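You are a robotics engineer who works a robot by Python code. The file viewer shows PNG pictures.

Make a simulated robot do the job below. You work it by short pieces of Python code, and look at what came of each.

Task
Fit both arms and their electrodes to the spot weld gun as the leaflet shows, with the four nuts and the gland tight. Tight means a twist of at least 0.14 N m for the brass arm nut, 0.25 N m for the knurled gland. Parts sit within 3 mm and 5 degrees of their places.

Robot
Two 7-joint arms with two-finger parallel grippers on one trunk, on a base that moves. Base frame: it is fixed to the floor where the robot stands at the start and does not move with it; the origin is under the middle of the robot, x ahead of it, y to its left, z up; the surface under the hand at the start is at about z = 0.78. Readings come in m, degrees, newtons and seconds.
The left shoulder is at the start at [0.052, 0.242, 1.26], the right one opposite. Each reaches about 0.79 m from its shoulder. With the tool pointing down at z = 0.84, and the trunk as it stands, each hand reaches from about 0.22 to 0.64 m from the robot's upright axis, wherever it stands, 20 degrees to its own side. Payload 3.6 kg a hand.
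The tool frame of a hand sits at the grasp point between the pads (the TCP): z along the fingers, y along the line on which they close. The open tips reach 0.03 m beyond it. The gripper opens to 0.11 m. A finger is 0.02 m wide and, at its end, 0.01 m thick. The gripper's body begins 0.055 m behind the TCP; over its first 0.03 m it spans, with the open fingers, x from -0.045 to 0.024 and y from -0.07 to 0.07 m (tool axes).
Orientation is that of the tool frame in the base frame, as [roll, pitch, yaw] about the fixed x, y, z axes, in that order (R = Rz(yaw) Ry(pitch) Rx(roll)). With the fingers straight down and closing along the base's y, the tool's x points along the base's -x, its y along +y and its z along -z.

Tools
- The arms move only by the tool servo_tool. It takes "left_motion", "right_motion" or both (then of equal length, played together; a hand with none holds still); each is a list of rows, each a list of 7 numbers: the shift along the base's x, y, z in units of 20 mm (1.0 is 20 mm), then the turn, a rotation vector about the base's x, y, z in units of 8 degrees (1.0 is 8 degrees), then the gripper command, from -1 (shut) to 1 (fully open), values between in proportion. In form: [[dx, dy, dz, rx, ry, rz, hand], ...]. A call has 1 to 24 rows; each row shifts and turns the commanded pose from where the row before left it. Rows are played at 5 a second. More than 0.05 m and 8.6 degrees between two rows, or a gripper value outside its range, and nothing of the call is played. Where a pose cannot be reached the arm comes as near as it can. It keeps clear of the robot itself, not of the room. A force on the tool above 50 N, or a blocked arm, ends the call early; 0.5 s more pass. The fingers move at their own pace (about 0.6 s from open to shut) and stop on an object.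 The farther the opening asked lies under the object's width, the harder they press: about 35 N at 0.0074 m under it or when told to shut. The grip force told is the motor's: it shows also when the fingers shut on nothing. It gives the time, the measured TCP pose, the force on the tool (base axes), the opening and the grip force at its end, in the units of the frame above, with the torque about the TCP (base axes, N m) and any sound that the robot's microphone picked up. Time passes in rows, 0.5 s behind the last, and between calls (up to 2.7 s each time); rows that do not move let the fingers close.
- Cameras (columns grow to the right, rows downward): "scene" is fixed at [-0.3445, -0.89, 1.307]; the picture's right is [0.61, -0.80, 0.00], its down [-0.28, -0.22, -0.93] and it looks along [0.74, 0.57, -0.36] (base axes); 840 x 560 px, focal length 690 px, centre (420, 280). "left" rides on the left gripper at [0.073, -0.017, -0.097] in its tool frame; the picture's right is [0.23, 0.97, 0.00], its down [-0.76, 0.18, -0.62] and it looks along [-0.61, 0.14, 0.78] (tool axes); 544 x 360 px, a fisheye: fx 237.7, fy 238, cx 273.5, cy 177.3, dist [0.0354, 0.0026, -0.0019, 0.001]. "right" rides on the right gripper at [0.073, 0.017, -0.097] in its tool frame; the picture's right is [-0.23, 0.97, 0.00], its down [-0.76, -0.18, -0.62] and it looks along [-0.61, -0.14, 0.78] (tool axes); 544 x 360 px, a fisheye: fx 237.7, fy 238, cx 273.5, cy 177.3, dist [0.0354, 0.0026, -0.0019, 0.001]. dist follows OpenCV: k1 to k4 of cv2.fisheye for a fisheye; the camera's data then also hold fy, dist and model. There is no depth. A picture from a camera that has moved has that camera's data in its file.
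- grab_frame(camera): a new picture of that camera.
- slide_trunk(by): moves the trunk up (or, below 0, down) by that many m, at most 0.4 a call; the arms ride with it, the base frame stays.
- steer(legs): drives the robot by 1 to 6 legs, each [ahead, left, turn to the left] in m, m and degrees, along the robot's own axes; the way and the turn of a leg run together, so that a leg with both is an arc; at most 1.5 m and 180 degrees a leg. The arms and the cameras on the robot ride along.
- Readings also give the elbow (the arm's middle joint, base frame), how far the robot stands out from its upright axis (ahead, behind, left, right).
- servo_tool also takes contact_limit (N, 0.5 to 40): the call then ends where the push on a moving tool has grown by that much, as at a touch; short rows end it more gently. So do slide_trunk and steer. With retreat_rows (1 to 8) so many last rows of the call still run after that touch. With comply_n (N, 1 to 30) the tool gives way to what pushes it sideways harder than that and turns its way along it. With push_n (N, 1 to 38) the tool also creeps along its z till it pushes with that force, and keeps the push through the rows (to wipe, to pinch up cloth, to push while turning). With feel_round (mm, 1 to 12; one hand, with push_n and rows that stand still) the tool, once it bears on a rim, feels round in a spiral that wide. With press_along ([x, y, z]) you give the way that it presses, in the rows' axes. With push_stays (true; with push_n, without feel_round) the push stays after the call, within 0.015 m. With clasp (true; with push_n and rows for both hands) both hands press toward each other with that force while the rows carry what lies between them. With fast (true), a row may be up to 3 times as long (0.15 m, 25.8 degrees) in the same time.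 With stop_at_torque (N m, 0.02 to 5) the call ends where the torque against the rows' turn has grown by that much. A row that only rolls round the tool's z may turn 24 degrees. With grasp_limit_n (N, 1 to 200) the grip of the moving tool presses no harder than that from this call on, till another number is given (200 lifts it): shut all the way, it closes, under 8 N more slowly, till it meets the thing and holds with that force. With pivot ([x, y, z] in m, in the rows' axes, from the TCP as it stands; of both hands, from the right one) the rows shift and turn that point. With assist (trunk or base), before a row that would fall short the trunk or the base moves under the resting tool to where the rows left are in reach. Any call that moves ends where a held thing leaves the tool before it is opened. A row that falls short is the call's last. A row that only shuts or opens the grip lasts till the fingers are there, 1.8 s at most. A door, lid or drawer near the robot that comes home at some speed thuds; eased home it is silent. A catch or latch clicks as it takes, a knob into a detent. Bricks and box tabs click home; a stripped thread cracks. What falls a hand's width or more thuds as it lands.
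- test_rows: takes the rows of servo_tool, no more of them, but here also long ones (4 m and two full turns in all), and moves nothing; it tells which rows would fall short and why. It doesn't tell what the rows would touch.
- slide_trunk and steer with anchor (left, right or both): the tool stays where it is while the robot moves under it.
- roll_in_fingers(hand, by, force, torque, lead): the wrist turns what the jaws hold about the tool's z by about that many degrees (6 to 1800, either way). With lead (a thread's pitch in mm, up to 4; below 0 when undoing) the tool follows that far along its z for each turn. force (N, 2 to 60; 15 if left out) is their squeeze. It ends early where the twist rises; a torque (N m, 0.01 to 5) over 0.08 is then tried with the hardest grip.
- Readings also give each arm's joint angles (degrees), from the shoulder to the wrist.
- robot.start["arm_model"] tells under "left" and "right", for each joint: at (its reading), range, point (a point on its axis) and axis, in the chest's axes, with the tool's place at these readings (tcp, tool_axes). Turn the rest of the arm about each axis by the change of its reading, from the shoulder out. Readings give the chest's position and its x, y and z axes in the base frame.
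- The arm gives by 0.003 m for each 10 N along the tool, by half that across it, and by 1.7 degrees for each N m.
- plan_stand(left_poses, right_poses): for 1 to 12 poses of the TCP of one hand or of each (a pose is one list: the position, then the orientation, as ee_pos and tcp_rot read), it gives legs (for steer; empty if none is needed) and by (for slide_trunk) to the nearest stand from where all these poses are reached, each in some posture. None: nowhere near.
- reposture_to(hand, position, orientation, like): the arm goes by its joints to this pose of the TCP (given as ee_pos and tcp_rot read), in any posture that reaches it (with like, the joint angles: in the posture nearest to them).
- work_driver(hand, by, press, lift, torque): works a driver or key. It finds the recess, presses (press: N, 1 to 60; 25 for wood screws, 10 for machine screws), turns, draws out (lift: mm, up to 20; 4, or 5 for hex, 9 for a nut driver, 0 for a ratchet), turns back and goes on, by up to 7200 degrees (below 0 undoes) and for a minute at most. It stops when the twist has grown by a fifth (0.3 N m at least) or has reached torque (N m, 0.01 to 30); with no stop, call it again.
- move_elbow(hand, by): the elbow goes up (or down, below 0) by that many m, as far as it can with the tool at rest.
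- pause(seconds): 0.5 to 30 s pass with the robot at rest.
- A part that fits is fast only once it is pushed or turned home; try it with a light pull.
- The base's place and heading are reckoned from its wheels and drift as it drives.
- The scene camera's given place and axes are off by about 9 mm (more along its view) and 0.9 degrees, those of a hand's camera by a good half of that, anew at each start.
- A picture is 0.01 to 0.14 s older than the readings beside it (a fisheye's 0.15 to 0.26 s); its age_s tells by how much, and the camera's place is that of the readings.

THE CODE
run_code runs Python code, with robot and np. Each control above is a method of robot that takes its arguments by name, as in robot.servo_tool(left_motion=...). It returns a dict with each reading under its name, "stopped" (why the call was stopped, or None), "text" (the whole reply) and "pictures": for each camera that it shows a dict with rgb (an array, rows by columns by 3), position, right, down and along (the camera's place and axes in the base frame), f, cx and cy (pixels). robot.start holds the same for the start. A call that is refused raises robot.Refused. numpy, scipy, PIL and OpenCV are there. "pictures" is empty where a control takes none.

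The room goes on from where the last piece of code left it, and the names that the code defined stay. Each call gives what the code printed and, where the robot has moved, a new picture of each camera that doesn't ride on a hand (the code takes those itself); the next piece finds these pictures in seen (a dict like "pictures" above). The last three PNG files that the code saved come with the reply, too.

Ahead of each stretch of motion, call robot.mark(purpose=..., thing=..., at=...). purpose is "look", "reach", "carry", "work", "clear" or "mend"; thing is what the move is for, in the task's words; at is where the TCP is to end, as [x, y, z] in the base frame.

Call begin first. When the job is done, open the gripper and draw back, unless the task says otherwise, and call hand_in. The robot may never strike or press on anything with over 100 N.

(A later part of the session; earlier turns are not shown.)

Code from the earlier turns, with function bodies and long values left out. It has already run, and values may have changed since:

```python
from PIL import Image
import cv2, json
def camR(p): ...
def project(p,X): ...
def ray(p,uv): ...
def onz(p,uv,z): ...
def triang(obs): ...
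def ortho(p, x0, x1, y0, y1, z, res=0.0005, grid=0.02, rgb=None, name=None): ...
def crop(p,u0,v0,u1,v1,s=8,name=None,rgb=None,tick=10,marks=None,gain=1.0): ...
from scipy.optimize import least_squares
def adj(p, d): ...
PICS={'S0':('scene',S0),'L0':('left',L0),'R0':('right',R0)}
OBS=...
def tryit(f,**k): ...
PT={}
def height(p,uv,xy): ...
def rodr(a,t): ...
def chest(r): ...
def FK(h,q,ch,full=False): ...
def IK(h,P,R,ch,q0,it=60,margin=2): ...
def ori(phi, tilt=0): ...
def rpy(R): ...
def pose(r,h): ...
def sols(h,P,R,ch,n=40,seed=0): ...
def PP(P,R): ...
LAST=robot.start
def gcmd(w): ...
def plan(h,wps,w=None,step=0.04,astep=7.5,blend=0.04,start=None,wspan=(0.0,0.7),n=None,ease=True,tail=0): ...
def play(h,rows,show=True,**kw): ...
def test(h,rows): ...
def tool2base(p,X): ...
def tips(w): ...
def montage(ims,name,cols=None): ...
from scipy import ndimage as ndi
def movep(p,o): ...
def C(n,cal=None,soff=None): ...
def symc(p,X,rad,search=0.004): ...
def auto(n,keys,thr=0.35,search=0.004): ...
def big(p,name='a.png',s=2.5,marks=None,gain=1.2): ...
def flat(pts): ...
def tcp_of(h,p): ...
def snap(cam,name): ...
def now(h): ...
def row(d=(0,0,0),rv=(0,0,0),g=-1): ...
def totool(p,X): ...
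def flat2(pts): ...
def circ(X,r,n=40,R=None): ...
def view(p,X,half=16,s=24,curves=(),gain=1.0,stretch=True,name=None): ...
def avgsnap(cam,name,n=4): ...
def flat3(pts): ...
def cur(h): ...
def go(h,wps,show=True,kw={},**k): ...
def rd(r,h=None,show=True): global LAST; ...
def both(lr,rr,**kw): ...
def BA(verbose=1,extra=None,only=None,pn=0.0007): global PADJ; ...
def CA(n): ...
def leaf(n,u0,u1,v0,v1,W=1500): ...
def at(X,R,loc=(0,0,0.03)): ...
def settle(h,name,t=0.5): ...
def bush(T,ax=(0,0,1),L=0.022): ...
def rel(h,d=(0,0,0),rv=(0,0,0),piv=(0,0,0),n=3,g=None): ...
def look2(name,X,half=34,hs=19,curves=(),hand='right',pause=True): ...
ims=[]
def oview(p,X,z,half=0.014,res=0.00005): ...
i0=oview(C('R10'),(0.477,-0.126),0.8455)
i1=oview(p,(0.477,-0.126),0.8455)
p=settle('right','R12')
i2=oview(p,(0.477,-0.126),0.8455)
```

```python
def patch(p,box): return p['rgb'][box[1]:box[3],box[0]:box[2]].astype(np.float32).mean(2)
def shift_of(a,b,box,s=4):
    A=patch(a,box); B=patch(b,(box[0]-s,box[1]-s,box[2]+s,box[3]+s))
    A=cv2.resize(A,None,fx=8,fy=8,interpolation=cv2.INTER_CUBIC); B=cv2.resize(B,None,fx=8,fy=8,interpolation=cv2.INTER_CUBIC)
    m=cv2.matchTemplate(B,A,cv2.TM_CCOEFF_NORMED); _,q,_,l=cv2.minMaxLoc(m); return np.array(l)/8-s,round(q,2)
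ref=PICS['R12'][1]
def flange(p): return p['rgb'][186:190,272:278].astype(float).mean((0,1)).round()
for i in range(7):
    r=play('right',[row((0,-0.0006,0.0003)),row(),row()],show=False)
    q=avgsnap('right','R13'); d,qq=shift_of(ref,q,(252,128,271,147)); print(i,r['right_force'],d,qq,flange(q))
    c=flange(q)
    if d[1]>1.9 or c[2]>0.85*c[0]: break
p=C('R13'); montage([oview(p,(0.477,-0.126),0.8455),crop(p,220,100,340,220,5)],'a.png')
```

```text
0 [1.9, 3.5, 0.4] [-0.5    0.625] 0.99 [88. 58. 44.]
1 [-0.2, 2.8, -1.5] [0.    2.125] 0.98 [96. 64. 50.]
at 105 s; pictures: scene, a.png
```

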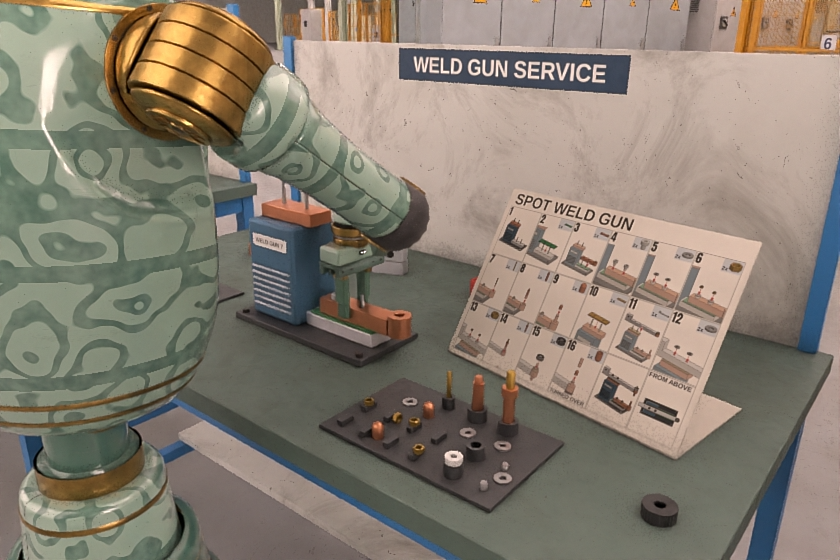

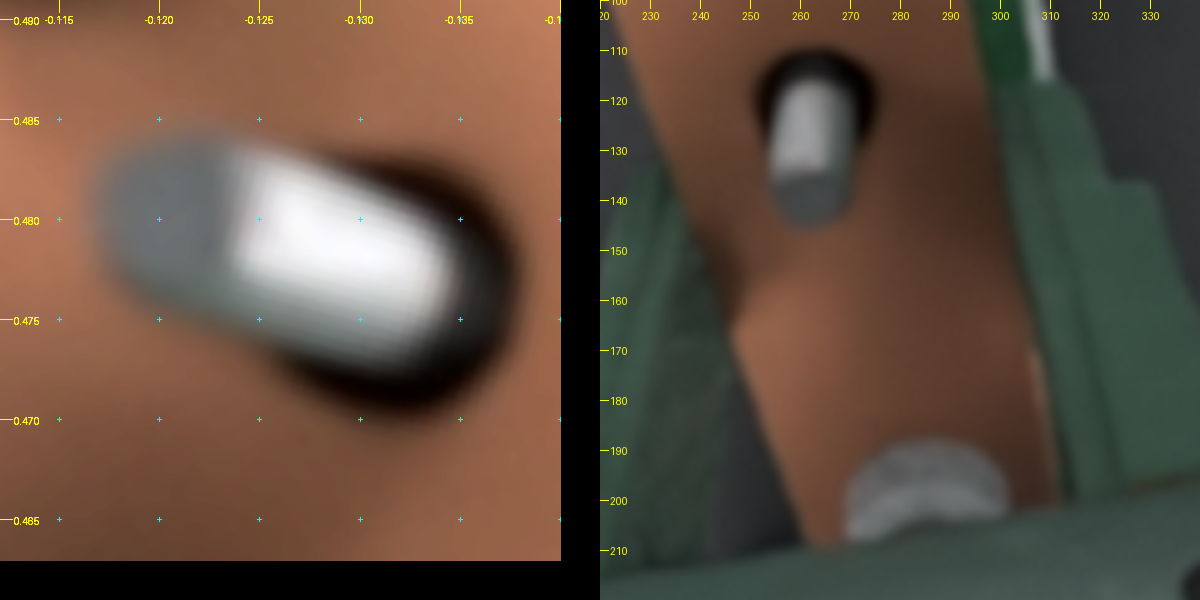

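```python
robot.mark(purpose='clear',thing='copper lower arm',at=[0.477,-0.125,0.91])
r=play('right',[row((0,0.0005,-0.0005),g=gcmd(0.04)),row(g=gcmd(0.048)),row(g=gcmd(0.05))],show=False)
robot.mark(purpose='reach',thing='second white insulating bush',at=[0.262,-0.484,0.834])
Rv=ori(270,0); G=np.array([0.2617,-0.4842,0.834])
r=go('right',[([0.477,-0.112,0.915],None),([0.40,-0.27,0.94],Rv),(G+[0,0,0.085],None),(G+[0,0,0.012],None)],w=0.035,wspan=(0.3,0.8),step=0.04,blend=0.04,tail=1)
p=settle('right','R14'); auto('R14',['wC','wD'])
B=np.array([0.2617,-0.4842,0.809])
view(p,B-[0,0,0.006],half=36,s=13,curves=[circ(B,0.0108),circ(B-[0,0,0.008],0.0108),circ(B,0.0043)],name='a.png'); print(p['tcp'][0])
avgsnap('scene','S9'); crop(C('S9'),310,270,420,340,12,'b.png')
```

```text
t=109.7 right P [ 0.2604 -0.4845  0.848 ] rpy [179.8, 0.2, -89.8] F [-0.2, 0.7, 0.6] T [-0.02, 0.01, 0.01] w 0.0348 gf 0.0 q [30, 83, -70, 124, 75, -69, -22] el [ 0.09 -0.65  1.2 ]
  | right joints allow a turn about the tool's z of: [190.0, -150.0]
R14 wC [161.4 125.6] q 0.03 d mm [-0.6 -1.6] 
R14 wD [212.9  59.2] q 0.01 d mm [-0.5 -1.2] 
[ 0.26021097 -0.48559444  0.84694616]
at 110 s; pictures: scene, a.png, b.png
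```

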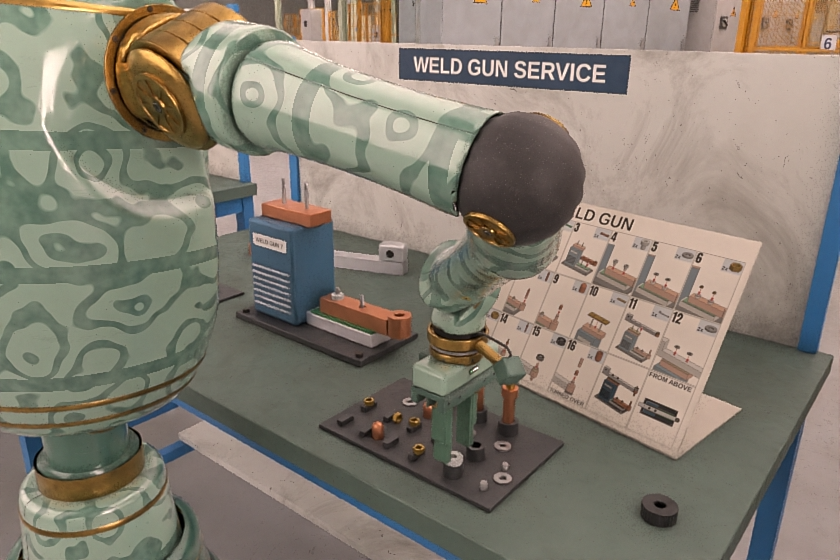

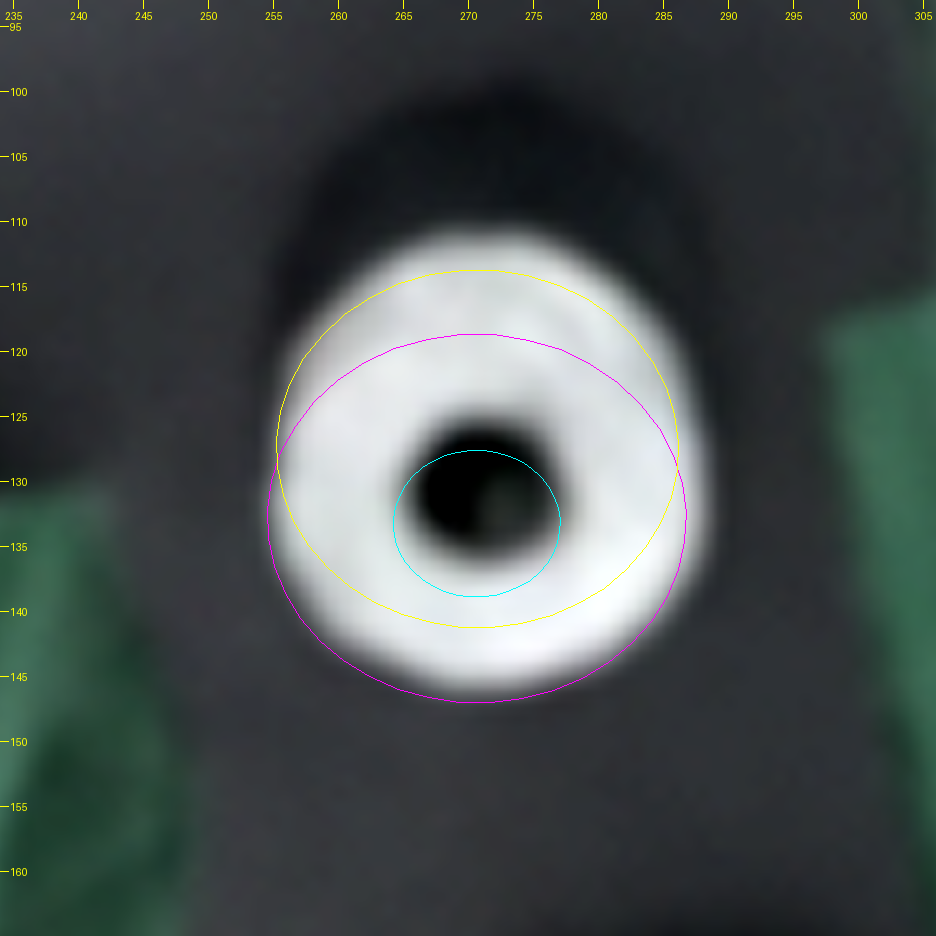

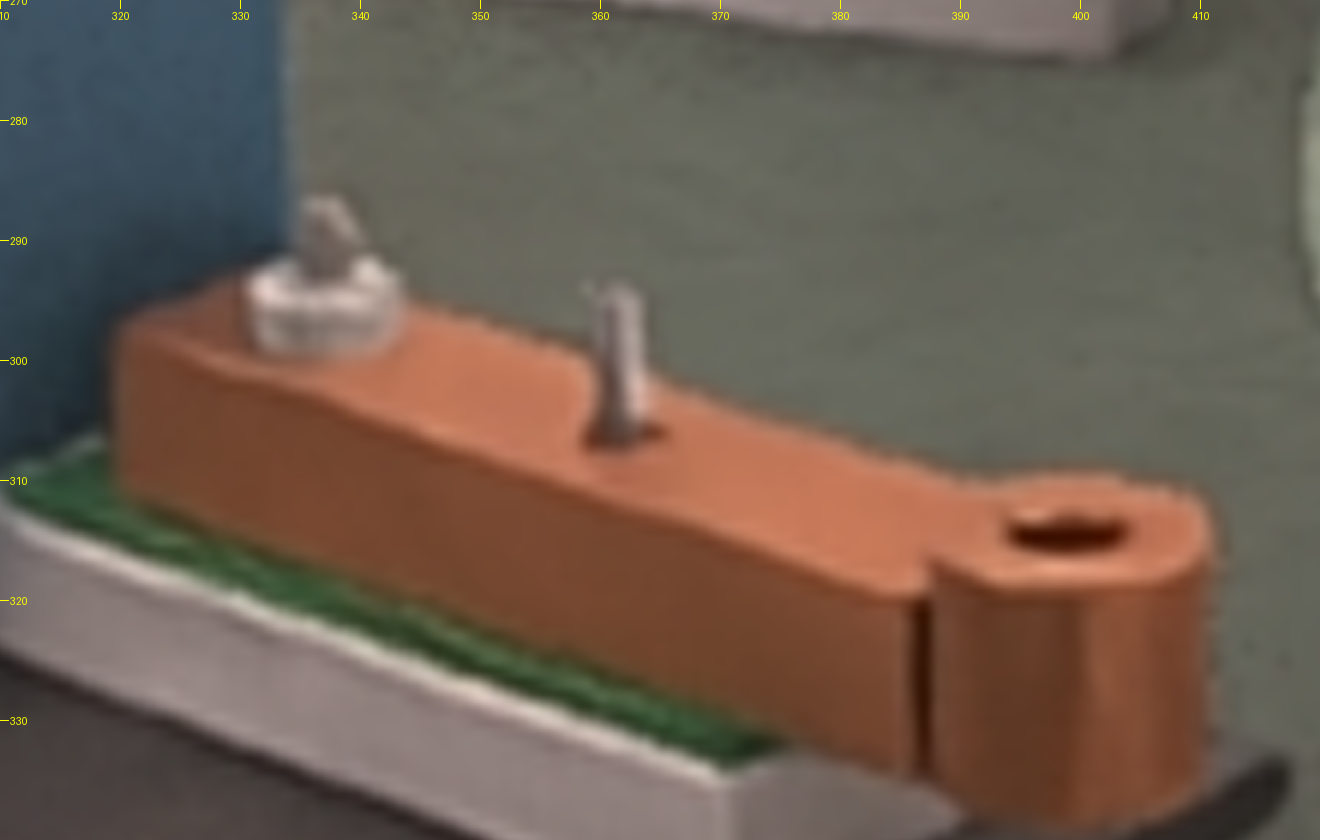

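```python
g=gcmd(0.034)
r=play('right',[row((0.0007,0,-0.005),g=g),row((0.0003,0,-0.005),g=g),row((0,0,-0.0032),g=g),row(g=gcmd(0.028)),row(g=-1),row(g=-1),row(g=-1)],grasp_limit_n=20)
avgsnap('right','R15')
if LAST['right_grip_width']<0.0225:
    robot.mark(purpose='carry',thing='second white insulating bush',at=[0.4773,-0.130,0.879])
    P0,_=cur('right')
    r=go('right',[(P0+[0,0,0.07],None),([0.39,-0.30,0.95],ori(269.4)),([0.4773,-0.15,0.935],None),([0.4775,-0.130,0.921],None)],step=0.04,blend=0.04,tail=2)
    p=look2('R16',[0.4773,-0.13,0.878],half=34,hs=19)
```

```text
t=112.3 right P [ 0.2619 -0.4833  0.8346] rpy [179.9, -0.2, -89.7] F [-0.8, -0.1, 1.2] T [0.02, 0.08, -0.02] w 0.021 gf 16.8 q [29, 81, -70, 122, 73, -69, -21] el [ 0.09 -0.65  1.19]
  | right joints allow a turn about the tool's z of: [190.0, -150.0]
t=115.8 right P [ 0.479  -0.13    0.9211] rpy [-179.8, 0.5, -90.7] F [0.4, -0.5, -0.2] T [-0.04, -0.02, -0.02] w 0.021 gf 17.3 q [65, 11, -73, 80, 97, -114, 12] el [ 0.32 -0.38  1.11]
  | right joints allow a turn about the tool's z of: [160.0, -180.0]
cam tcp [ 0.4785 -0.1301  0.9199] [-179.84    0.57  -90.76] read [0.479, -0.1302, 0.921] F [0.4, 0.3, 0.1] T [-0.01, 0.03, 0.01] w 0.021
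at 116 s; pictures: scene, a.png
```

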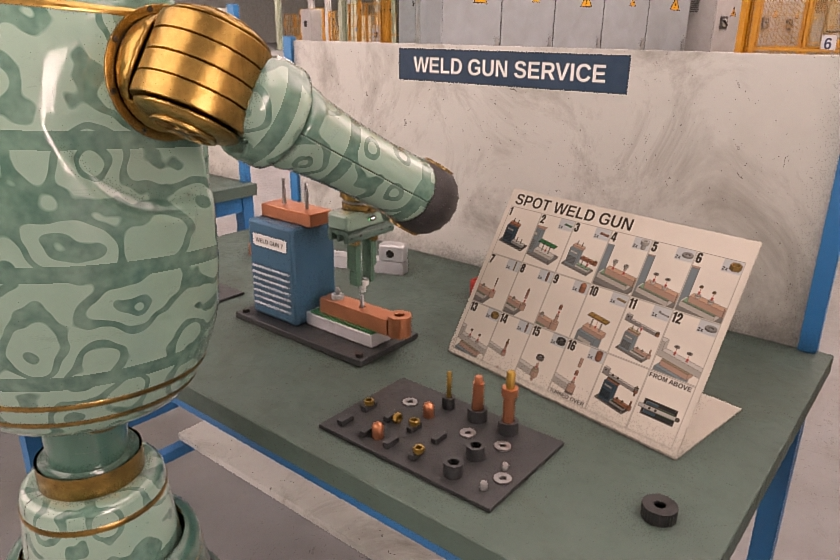

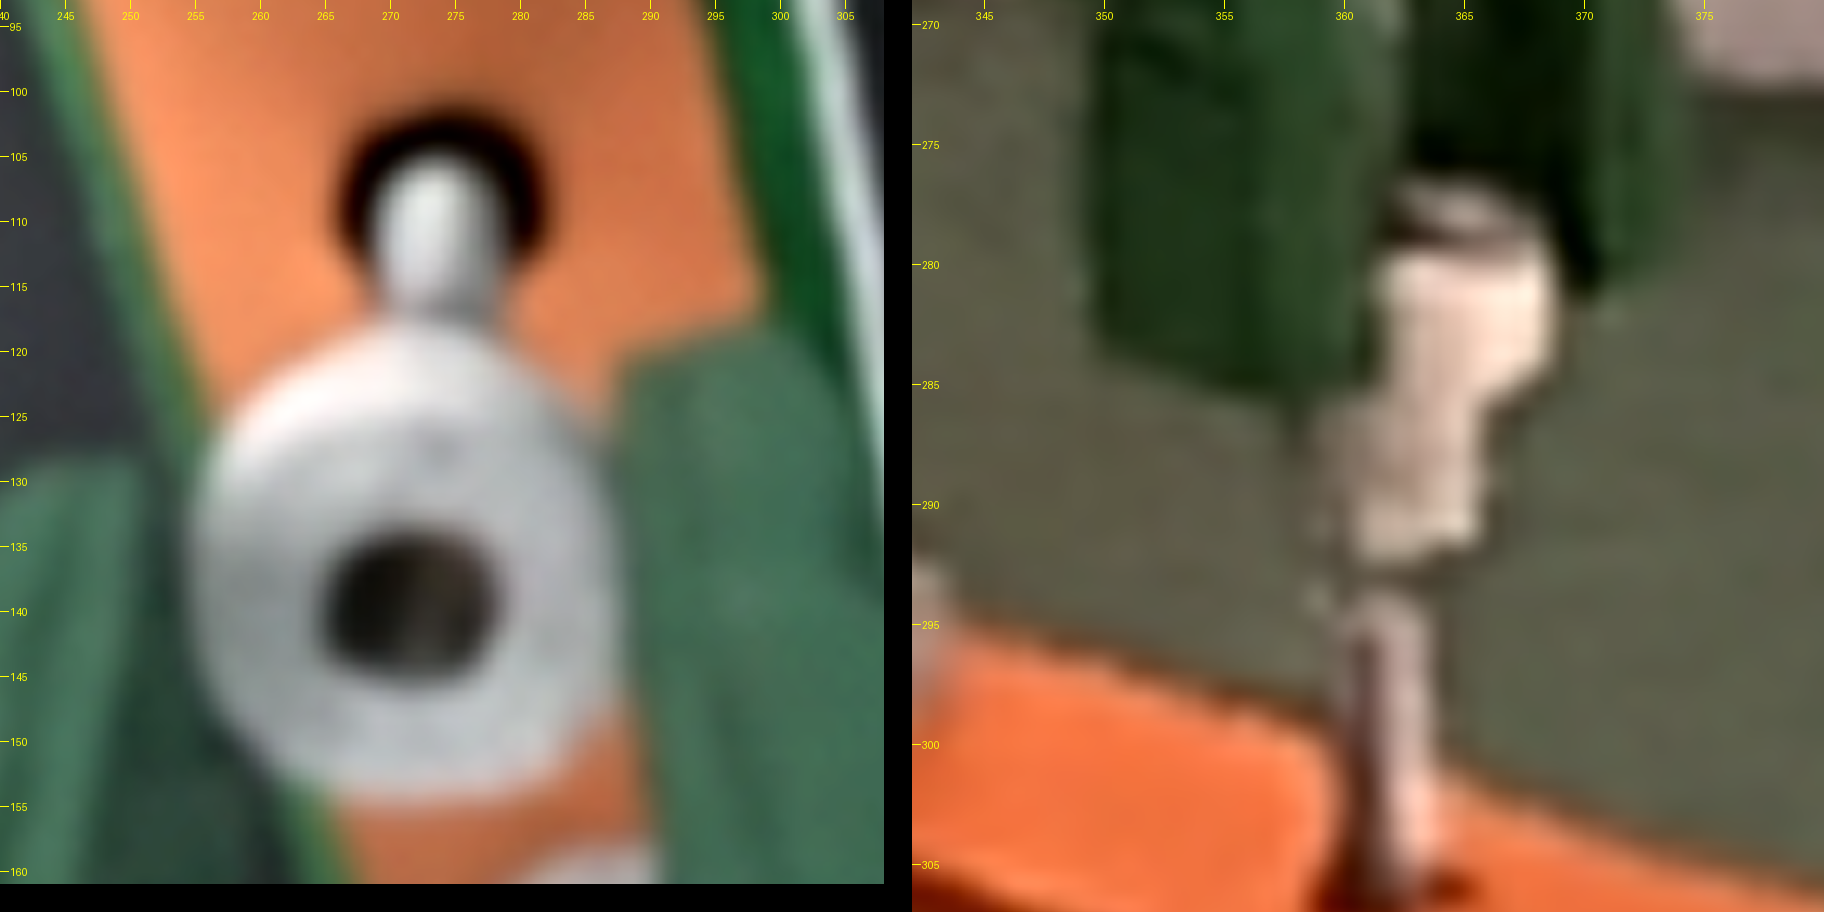

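```python
rows=[row((-0.0015,0,0)),row()]+[row((0,0,-0.0015))]*6+[row((0,0.0002,-0.003))]*5+[row((0,0,-0.002))]*11
r=play('right',rows,contact_limit=7)
p=look2('R17',[0.4773,-0.13,0.858],half=34,hs=19)
```

```text
t=121.5 right P [ 0.4792 -0.1286  0.8784] rpy [-179.8, 0.4, -90.7] F [-0.8, -1.1, 1.9] T [-0.06, 0.03, 0.03] w 0.021 gf 16.8 q [61, 10, -73, 75, 90, -109, 6] el [ 0.31 -0.37  1.08]
  | right joints allow a turn about the tool's z of: [160.0, -170.0]
  | stopped in row 23 (right hand): the force on the tool changed by as much as was asked; the commanded pose now lies on the row's line, as far along as the tool got
cam tcp [ 0.4774 -0.1295  0.8791] [-179.82    0.35  -90.81] read [0.4791, -0.1285, 0.8784] F [-0.1, -2.2, 1.3] T [-0.04, -0.01, -0.02] w 0.021
at 122 s; pictures: scene, a.png
```

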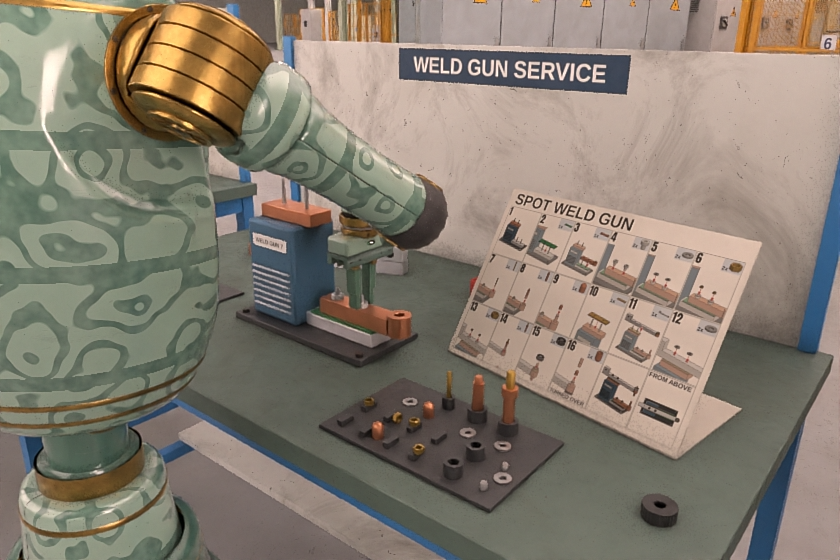

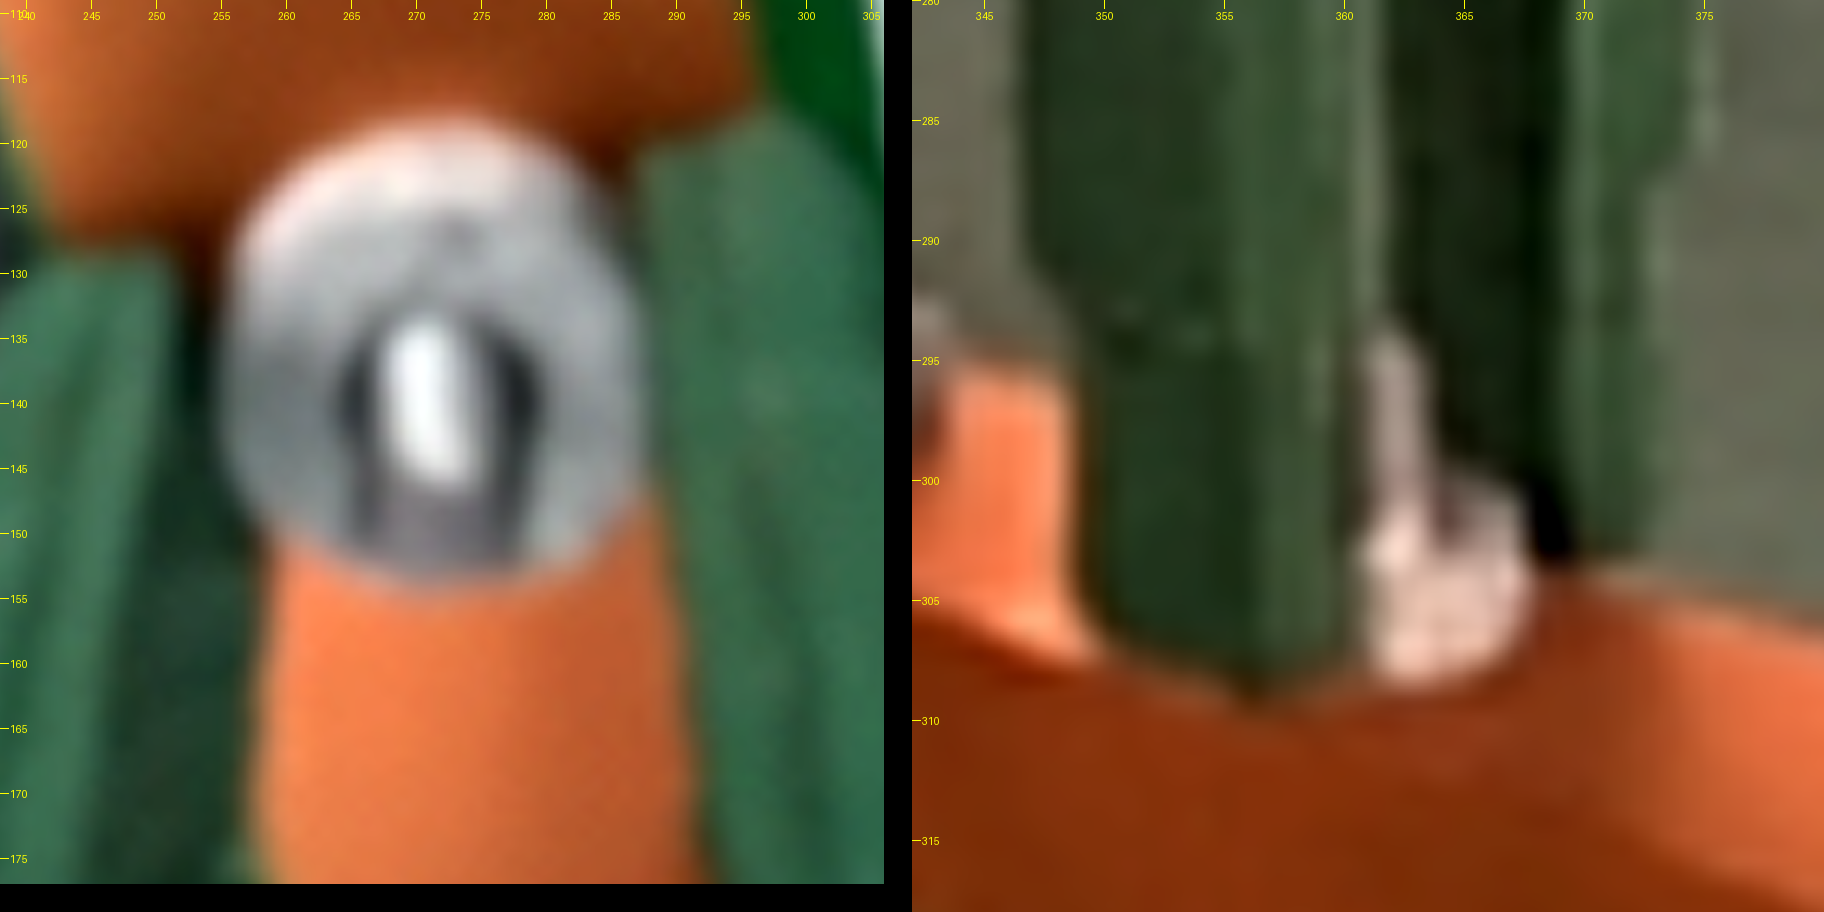

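```python
robot.mark(purpose='clear',thing='second white insulating bush',at=[0.478,-0.135,0.915])
r=play('right',[row(g=gcmd(0.028)),row(g=gcmd(0.033)),row(g=gcmd(0.033))],show=False)
robot.mark(purpose='reach',thing='first washer',at=[0.3605,-0.337,0.813])
G=np.array([0.3605,-0.3372,0.8135])
r=go('right',[([0.478,-0.131,0.92],None),([0.44,-0.22,0.925],Rv),(G+[0,0,0.08],None),(G+[0,0,0.016],None)],step=0.035,blend=0.035,tail=1)
p=settle('right','R18'); print(p['tcp'][0].round(4),rpy(p['tcp'][1]).round(2))
uv,f,Y=symc(p,PT['wA'],0.014); print(Y.round(4),f,totool(p,Y).round(4)); OBS['wA']['R18']=tuple(uv)
big(p)
```

```text
t=126.0 right P [ 0.3599 -0.3375  0.8304] rpy [179.9, 0.0, -89.7] F [0.7, 0.2, -0.1] T [-0.02, 0.01, 0.01] w 0.033 gf 0.1 q [42, 50, -70, 111, 81, -97, -2] el [ 0.19 -0.57  1.08]
  | right joints allow a turn about the tool's z of: [170.0, -170.0]
[ 0.3584 -0.3383  0.8295] [-179.99   -0.09  -89.9 ]
[ 0.3588 -0.3345  0.7848] 0.03248153626918793 [-0.0039 -0.0004  0.0447]
at 127 s; pictures: scene, a.png
```

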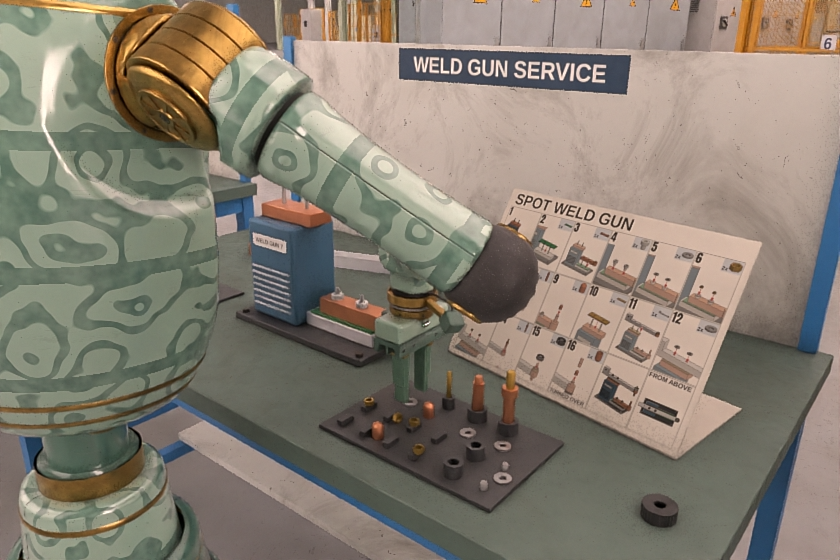

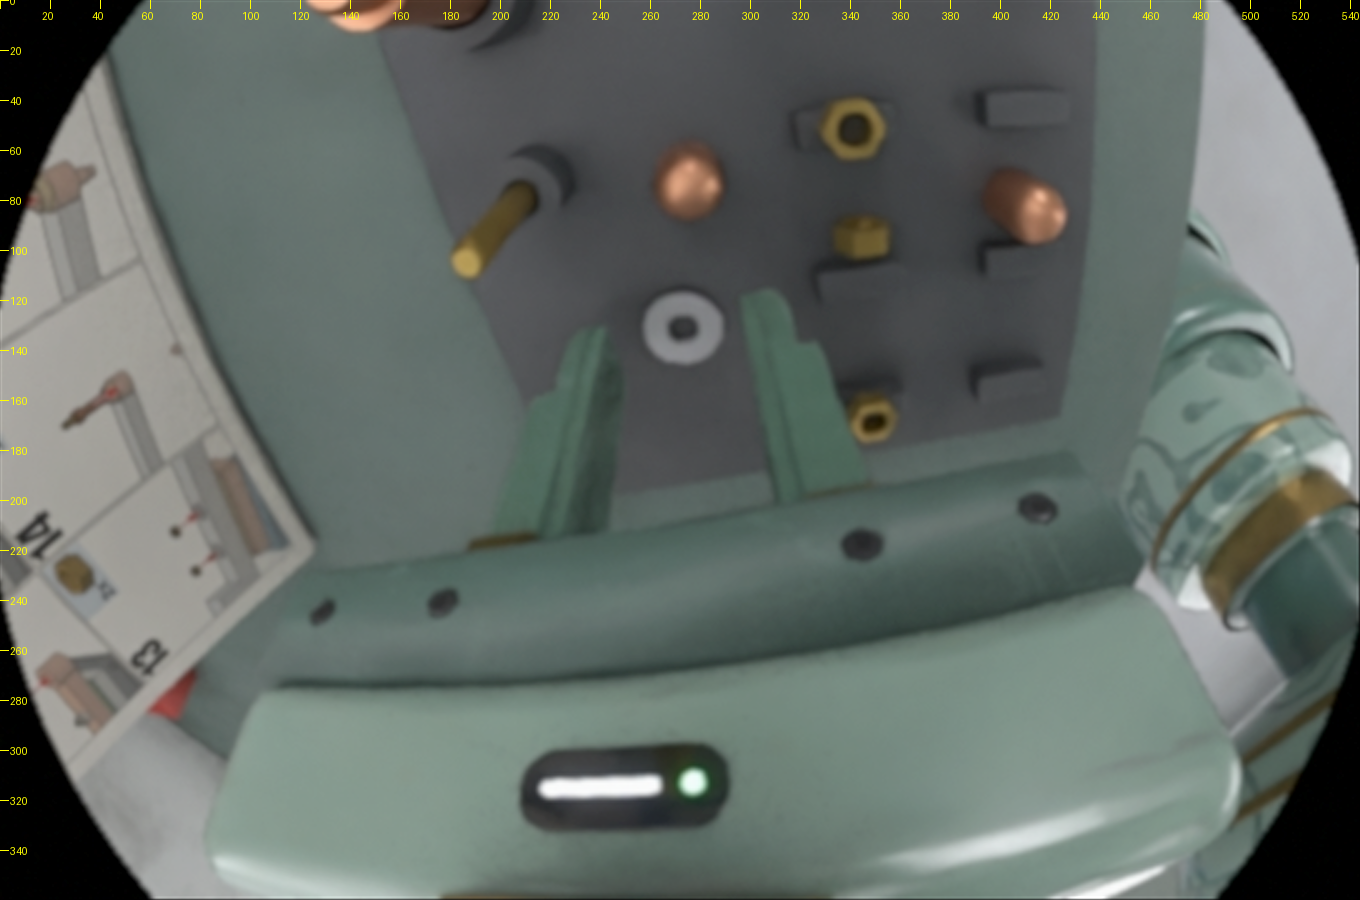

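```python
g=gcmd(0.033)
r=play('right',[row((0.0004,0.001,-0.005),g=g),row((0,0,-0.005),g=g),row((0,0,-0.003),g=g)]+[row((0,0,-0.0015),g=g)]*8,contact_limit=4)
r=play('right',[row(g=gcmd(0.026)),row(g=-1),row(g=-1),row(g=-1)],grasp_limit_n=15)
p=avgsnap('right','R19'); p=C('R19'); print(p['tcp'][0].round(4))
view(p,PT['wA'],half=30,s=14,name='a.png')
```

```text
t=128.5 right P [ 0.3608 -0.3362  0.8161] rpy [180.0, 0.0, -89.7] F [-0.2, 0.2, 2.6] T [0.01, -0.01, 0.03] w 0.033 gf 0.1 q [41, 49, -70, 109, 79, -95, -4] el [ 0.19 -0.56  1.07]
  | right joints allow a turn about the tool's z of: [180.0, -170.0]
  | stopped in row 7 (right hand): the force on the tool changed by as much as was asked; the commanded pose now lies on the row's line, as far along as the tool got
t=129.9 right P [ 0.3608 -0.3366  0.8161] rpy [180.0, 0.0, -89.7] F [-0.4, -0.3, 2.7] T [0.01, -0.01, 0.02] w 0.0207 gf 13.7 q [41, 49, -70, 109, 79, -95, -4] el [ 0.19 -0.56  1.08]
  | right joints allow a turn about the tool's z of: [180.0, -170.0]
[ 0.3599 -0.3371  0.8141]
at 130 s; pictures: scene, a.png
```

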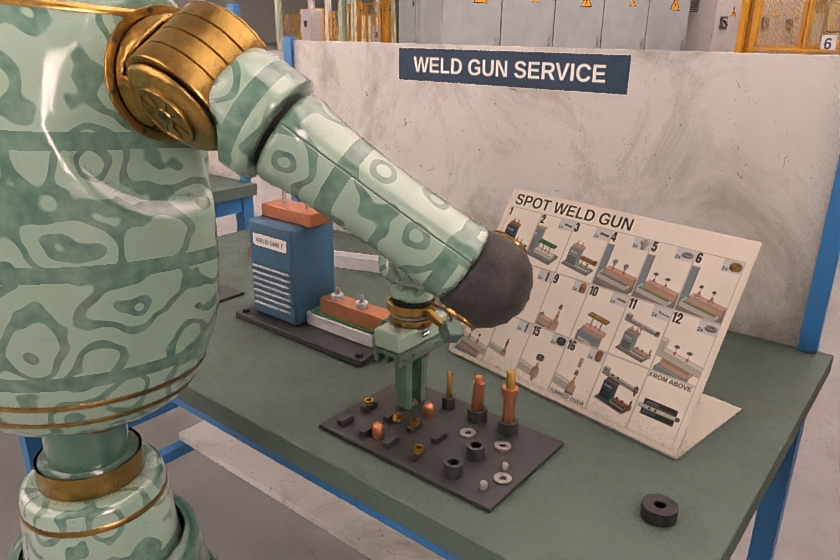

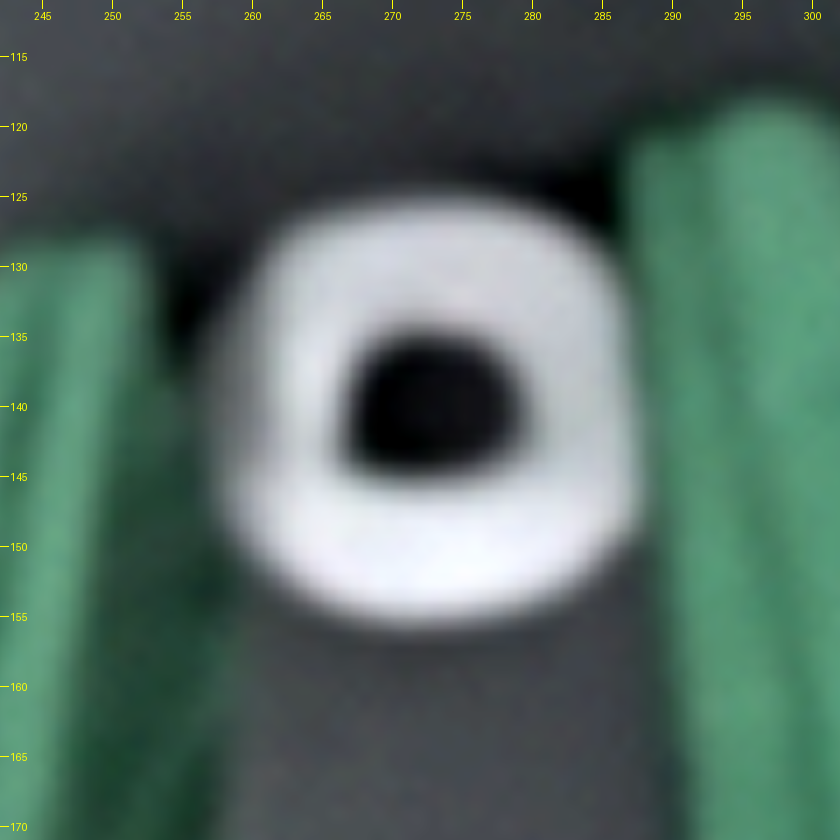

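```python
def ontool(p,uv,zt):
    d=ray(p,uv)@p['tcp'][1]; o=totool(p,p['position']); return o+d*(zt-o[2])/d[2]
WL=ontool(p,(272.5,140.3),0.028); print(WL.round(4))
robot.mark(purpose='carry',thing='first washer',at=[0.478,-0.077,0.888])
R8=ori(269.4,8.5); G=at([0.4781,-0.0702,0.8725],R8,WL); print(G)
P0,_=cur('right')
r=go('right',[(P0+[0,0,0.08],None),([0.45,-0.20,0.925],R8),(G+[0,-0.02,0.012],None),(G,None)],step=0.035,blend=0.035,tail=2)
p=look2('R20',[0.4781,-0.07,0.866],half=34,hs=19)
```

```text
[-0.0013 -0.0002  0.028 ]
[ 0.47780026 -0.07563267  0.89999863]
t=133.2 right P [ 0.4799 -0.0734  0.9002] rpy [179.8, 8.9, -90.4] F [-0.2, 0.9, 0.2] T [-0.03, -0.03, -0.04] w 0.0207 gf 13.9 q [62, 5, -70, 73, 90, -104, 3] el [ 0.32 -0.34  1.09]
  | right joints allow a turn about the tool's z of: [170.0, -170.0]
cam tcp [ 0.4796 -0.0741  0.9013] [179.77   8.72 -90.45] read [0.4797, -0.0733, 0.9002] F [0.5, -0.2, -0.3] T [0.0, 0.0, -0.01] w 0.0207
at 134 s; pictures: scene, a.png
```

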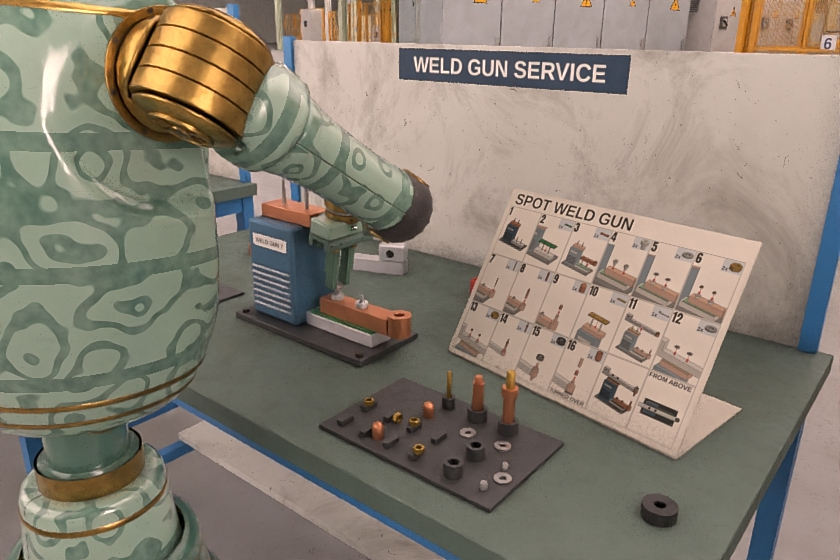

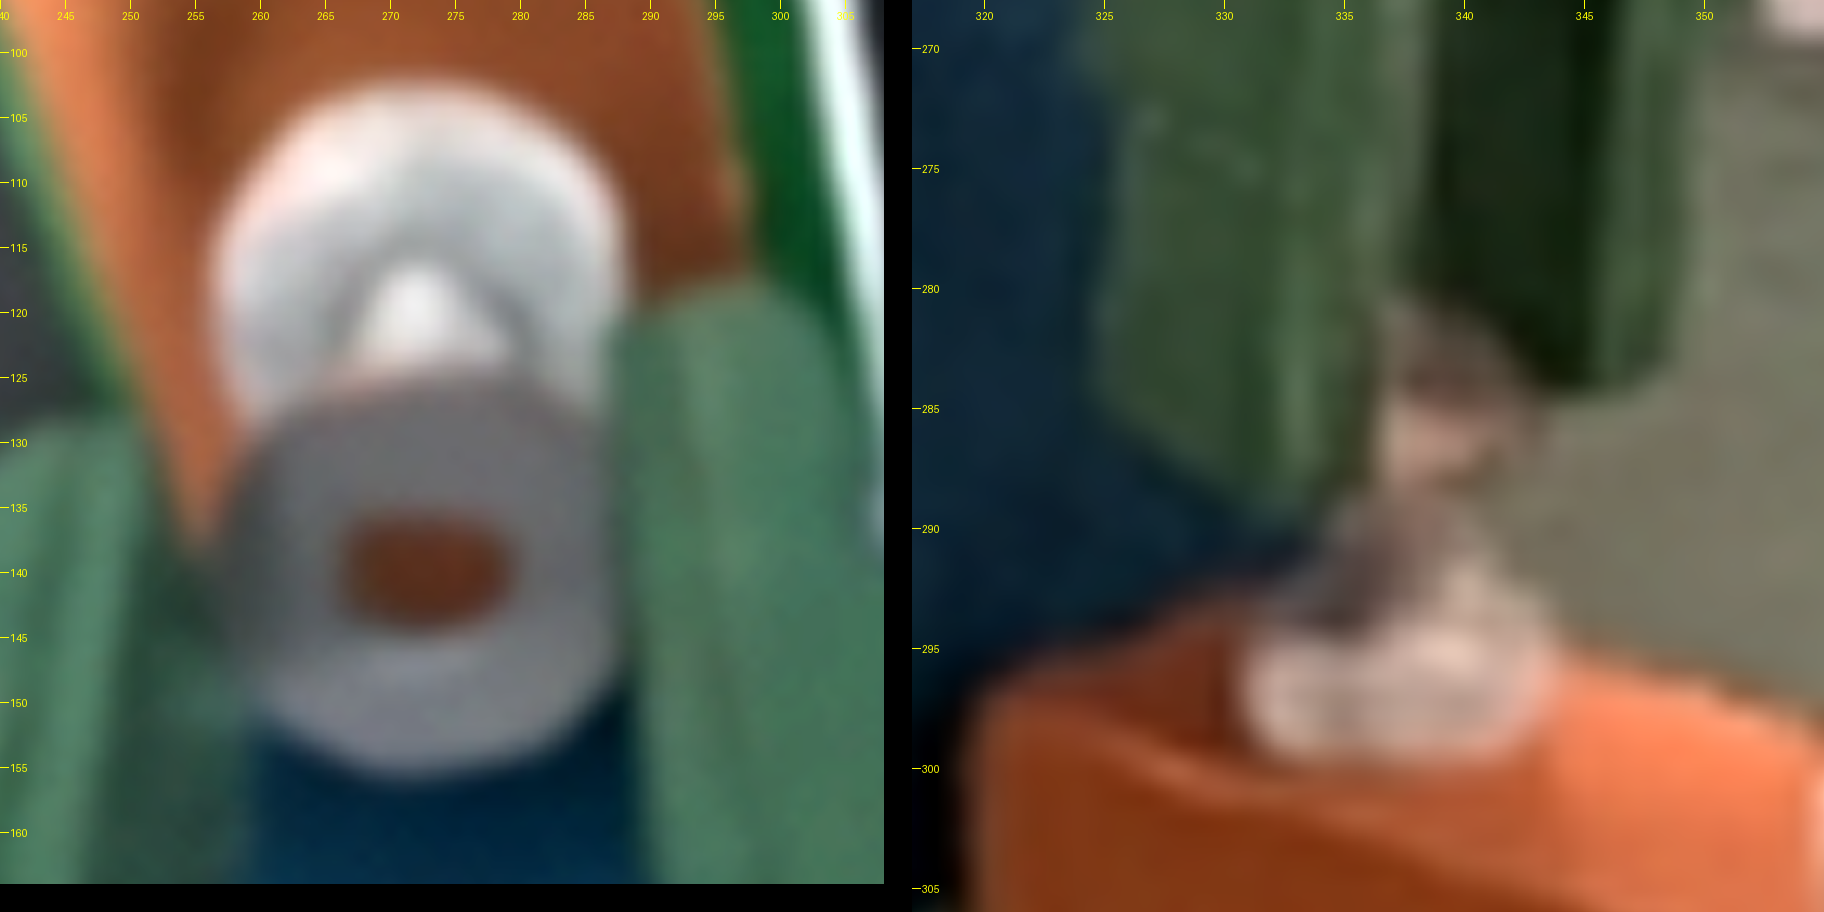

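```python
def arc(X,r,a0,a1,n=16):
    a=np.radians(np.linspace(a0,a1,n)); return np.asarray(X)+np.stack([r*np.cos(a),r*np.sin(a),0*a],1)
def edgefit(p,model,x0,prior,chan=None,rng=(4,3,2,1.5),pol=None):
    """model(x)-> list of 3D polylines; finds the strongest colour edge along each normal"""
    img=cv2.GaussianBlur(p['rgb'].astype(np.float32),(0,0),0.6); x=np.array(x0,float); x0=x.copy()
    for R_ in rng:
        cs=model(x); uv=[project(p,c) for c in cs]; nr=[]
        for q in uv:
            t=np.gradient(q,axis=0); t/=np.linalg.norm(t,axis=1,keepdims=True); nr.append(t[:,::-1]*[1,-1])
        uv=np.concatenate(uv); nr=np.concatenate(nr); s=np.arange(-R_-0.5,R_+0.51,0.125)
        Q=uv[:,None]+s[None,:,None]*nr[:,None]
        V=np.stack([ndi.map_coordinates(img[...,c],[Q[...,1],Q[...,0]],order=3,mode='nearest') for c in range(3)],-1)
        D=V[:,8:]-V[:,:-8]; G=np.linalg.norm(D,axis=2) if chan is None else np.abs(D@np.array(chan,float))
        k=G.argmax(1); off=s[4:-4][k]; w=G.max(1); w=np.minimum(w/np.percentile(w,60),1)*((k>0)&(k<G.shape[1]-1))*((uv[:,1]>2)&(uv[:,0]>2)&(uv[:,0]<img.shape[1]-3))
        tgt=uv+off[:,None]*nr
        f=lambda y: np.concatenate([w*((np.concatenate([project(p,c) for c in model(y)])-tgt)*nr).sum(1)/0.8,(y-x0)/prior])
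        so=least_squares(f,x,loss='soft_l1',x_scale=0.001); x=so.x
    return x,round(float(np.sqrt(np.mean((so.fun[:-len(x)]*0.8)**2))),2)
ST1=np.array([0.4781,-0.0699]); ST2=np.array([0.4774,-0.1299]); ZT=0.8665
def bushmodel(p):
    def m(x):
        out=[]
        for s,full in((ST1,False),(ST2,True)):
            az=np.degrees(np.arctan2(*(p['position'][:2]-s)[::-1]))
            out.append(arc(np.r_[s,0.8455]+x[:3],x[3],az-75,az+75))
            if full: out.append(arc(np.r_[s,0.8535]+x[:3],x[3],az+105,az+255))
        return out
    return m
p=C('R20'); m=bushmodel(p); x,e=edgefit(p,m,[0,0,0,0.011],[0.003,0.003,0.0015,0.001]); print(x.round(4),e)
W=tool2base(p,WL); s=np.r_[ST1,ZT]+x[:3]; print('washer',W.round(4),'stud',s.round(4),'d',(s-W).round(4))
cs=m(x)+[circ(s,0.003),circ(W,0.011,R=p['tcp'][1])]
montage([view(p,s-[0,0,0.005],half=34,s=13,curves=cs),view(p,np.r_[ST2,0.853],half=34,s=13,curves=cs+[circ(np.r_[ST2,ZT]+x[:3],0.003)])],'a.png')
```

```text
[ 0.0013  0.0026 -0.0023  0.011 ] 0.43
washer [ 0.4798 -0.0686  0.8738] stud [ 0.4794 -0.0673  0.8642] d [-0.0004  0.0013 -0.0096]
at 134 s; pictures: a.png
```

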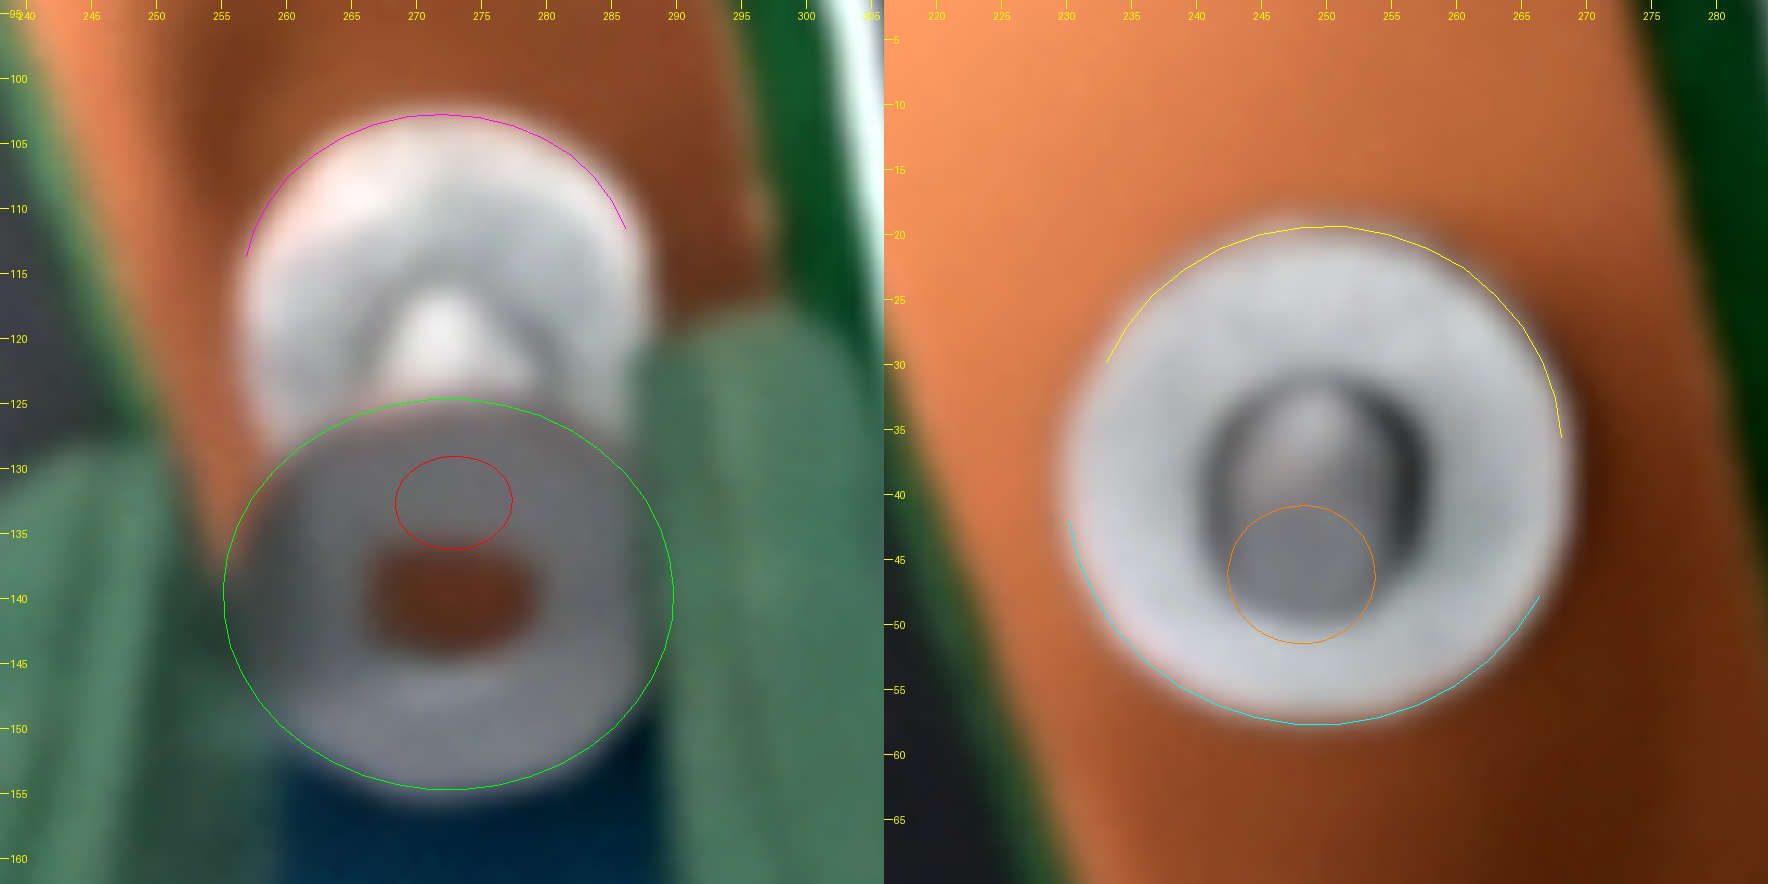

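```python
r=play('right',[row((-0.0003,0,-0.002)),row((0,0,-0.002)),row()],contact_limit=3)
p=settle('right','R21'); W=tool2base(p,WL)
p=look2('R21',[0.4781,-0.07,0.866],half=24,hs=14,curves=[circ(W,0.0044,R=p['tcp'][1]),circ(W+p['tcp'][1][:,2]*0.002,0.0044,R=p['tcp'][1])],pause=False)
m=bushmodel(p); x,e=edgefit(p,m,[0,0,0,0.011],[0.003,0.003,0.0015,0.001]); print(x.round(4),e,(np.r_[ST1,ZT]+x[:3]-W).round(4))
```

```text
t=134.5 right P [ 0.479  -0.0739  0.8982] rpy [179.7, 8.9, -90.4] F [-1.4, -1.0, 0.8] T [-0.01, 0.03, -0.01] w 0.0206 gf 12.7 q [61, 5, -71, 72, 90, -103, 3] el [ 0.32 -0.34  1.09]
  | right joints allow a turn about the tool's z of: [170.0, -170.0]
cam tcp [ 0.4782 -0.0753  0.8957] [179.58   8.68 -90.55] read [0.4791, -0.074, 0.8981] F [-0.9, -1.0, 1.8] T [0.0, 0.04, -0.04] w 0.0195
[ 0.0007  0.0026 -0.0038  0.0111] 0.36 [ 0.0005  0.0024 -0.0056]
at 135 s; pictures: scene, a.png
```

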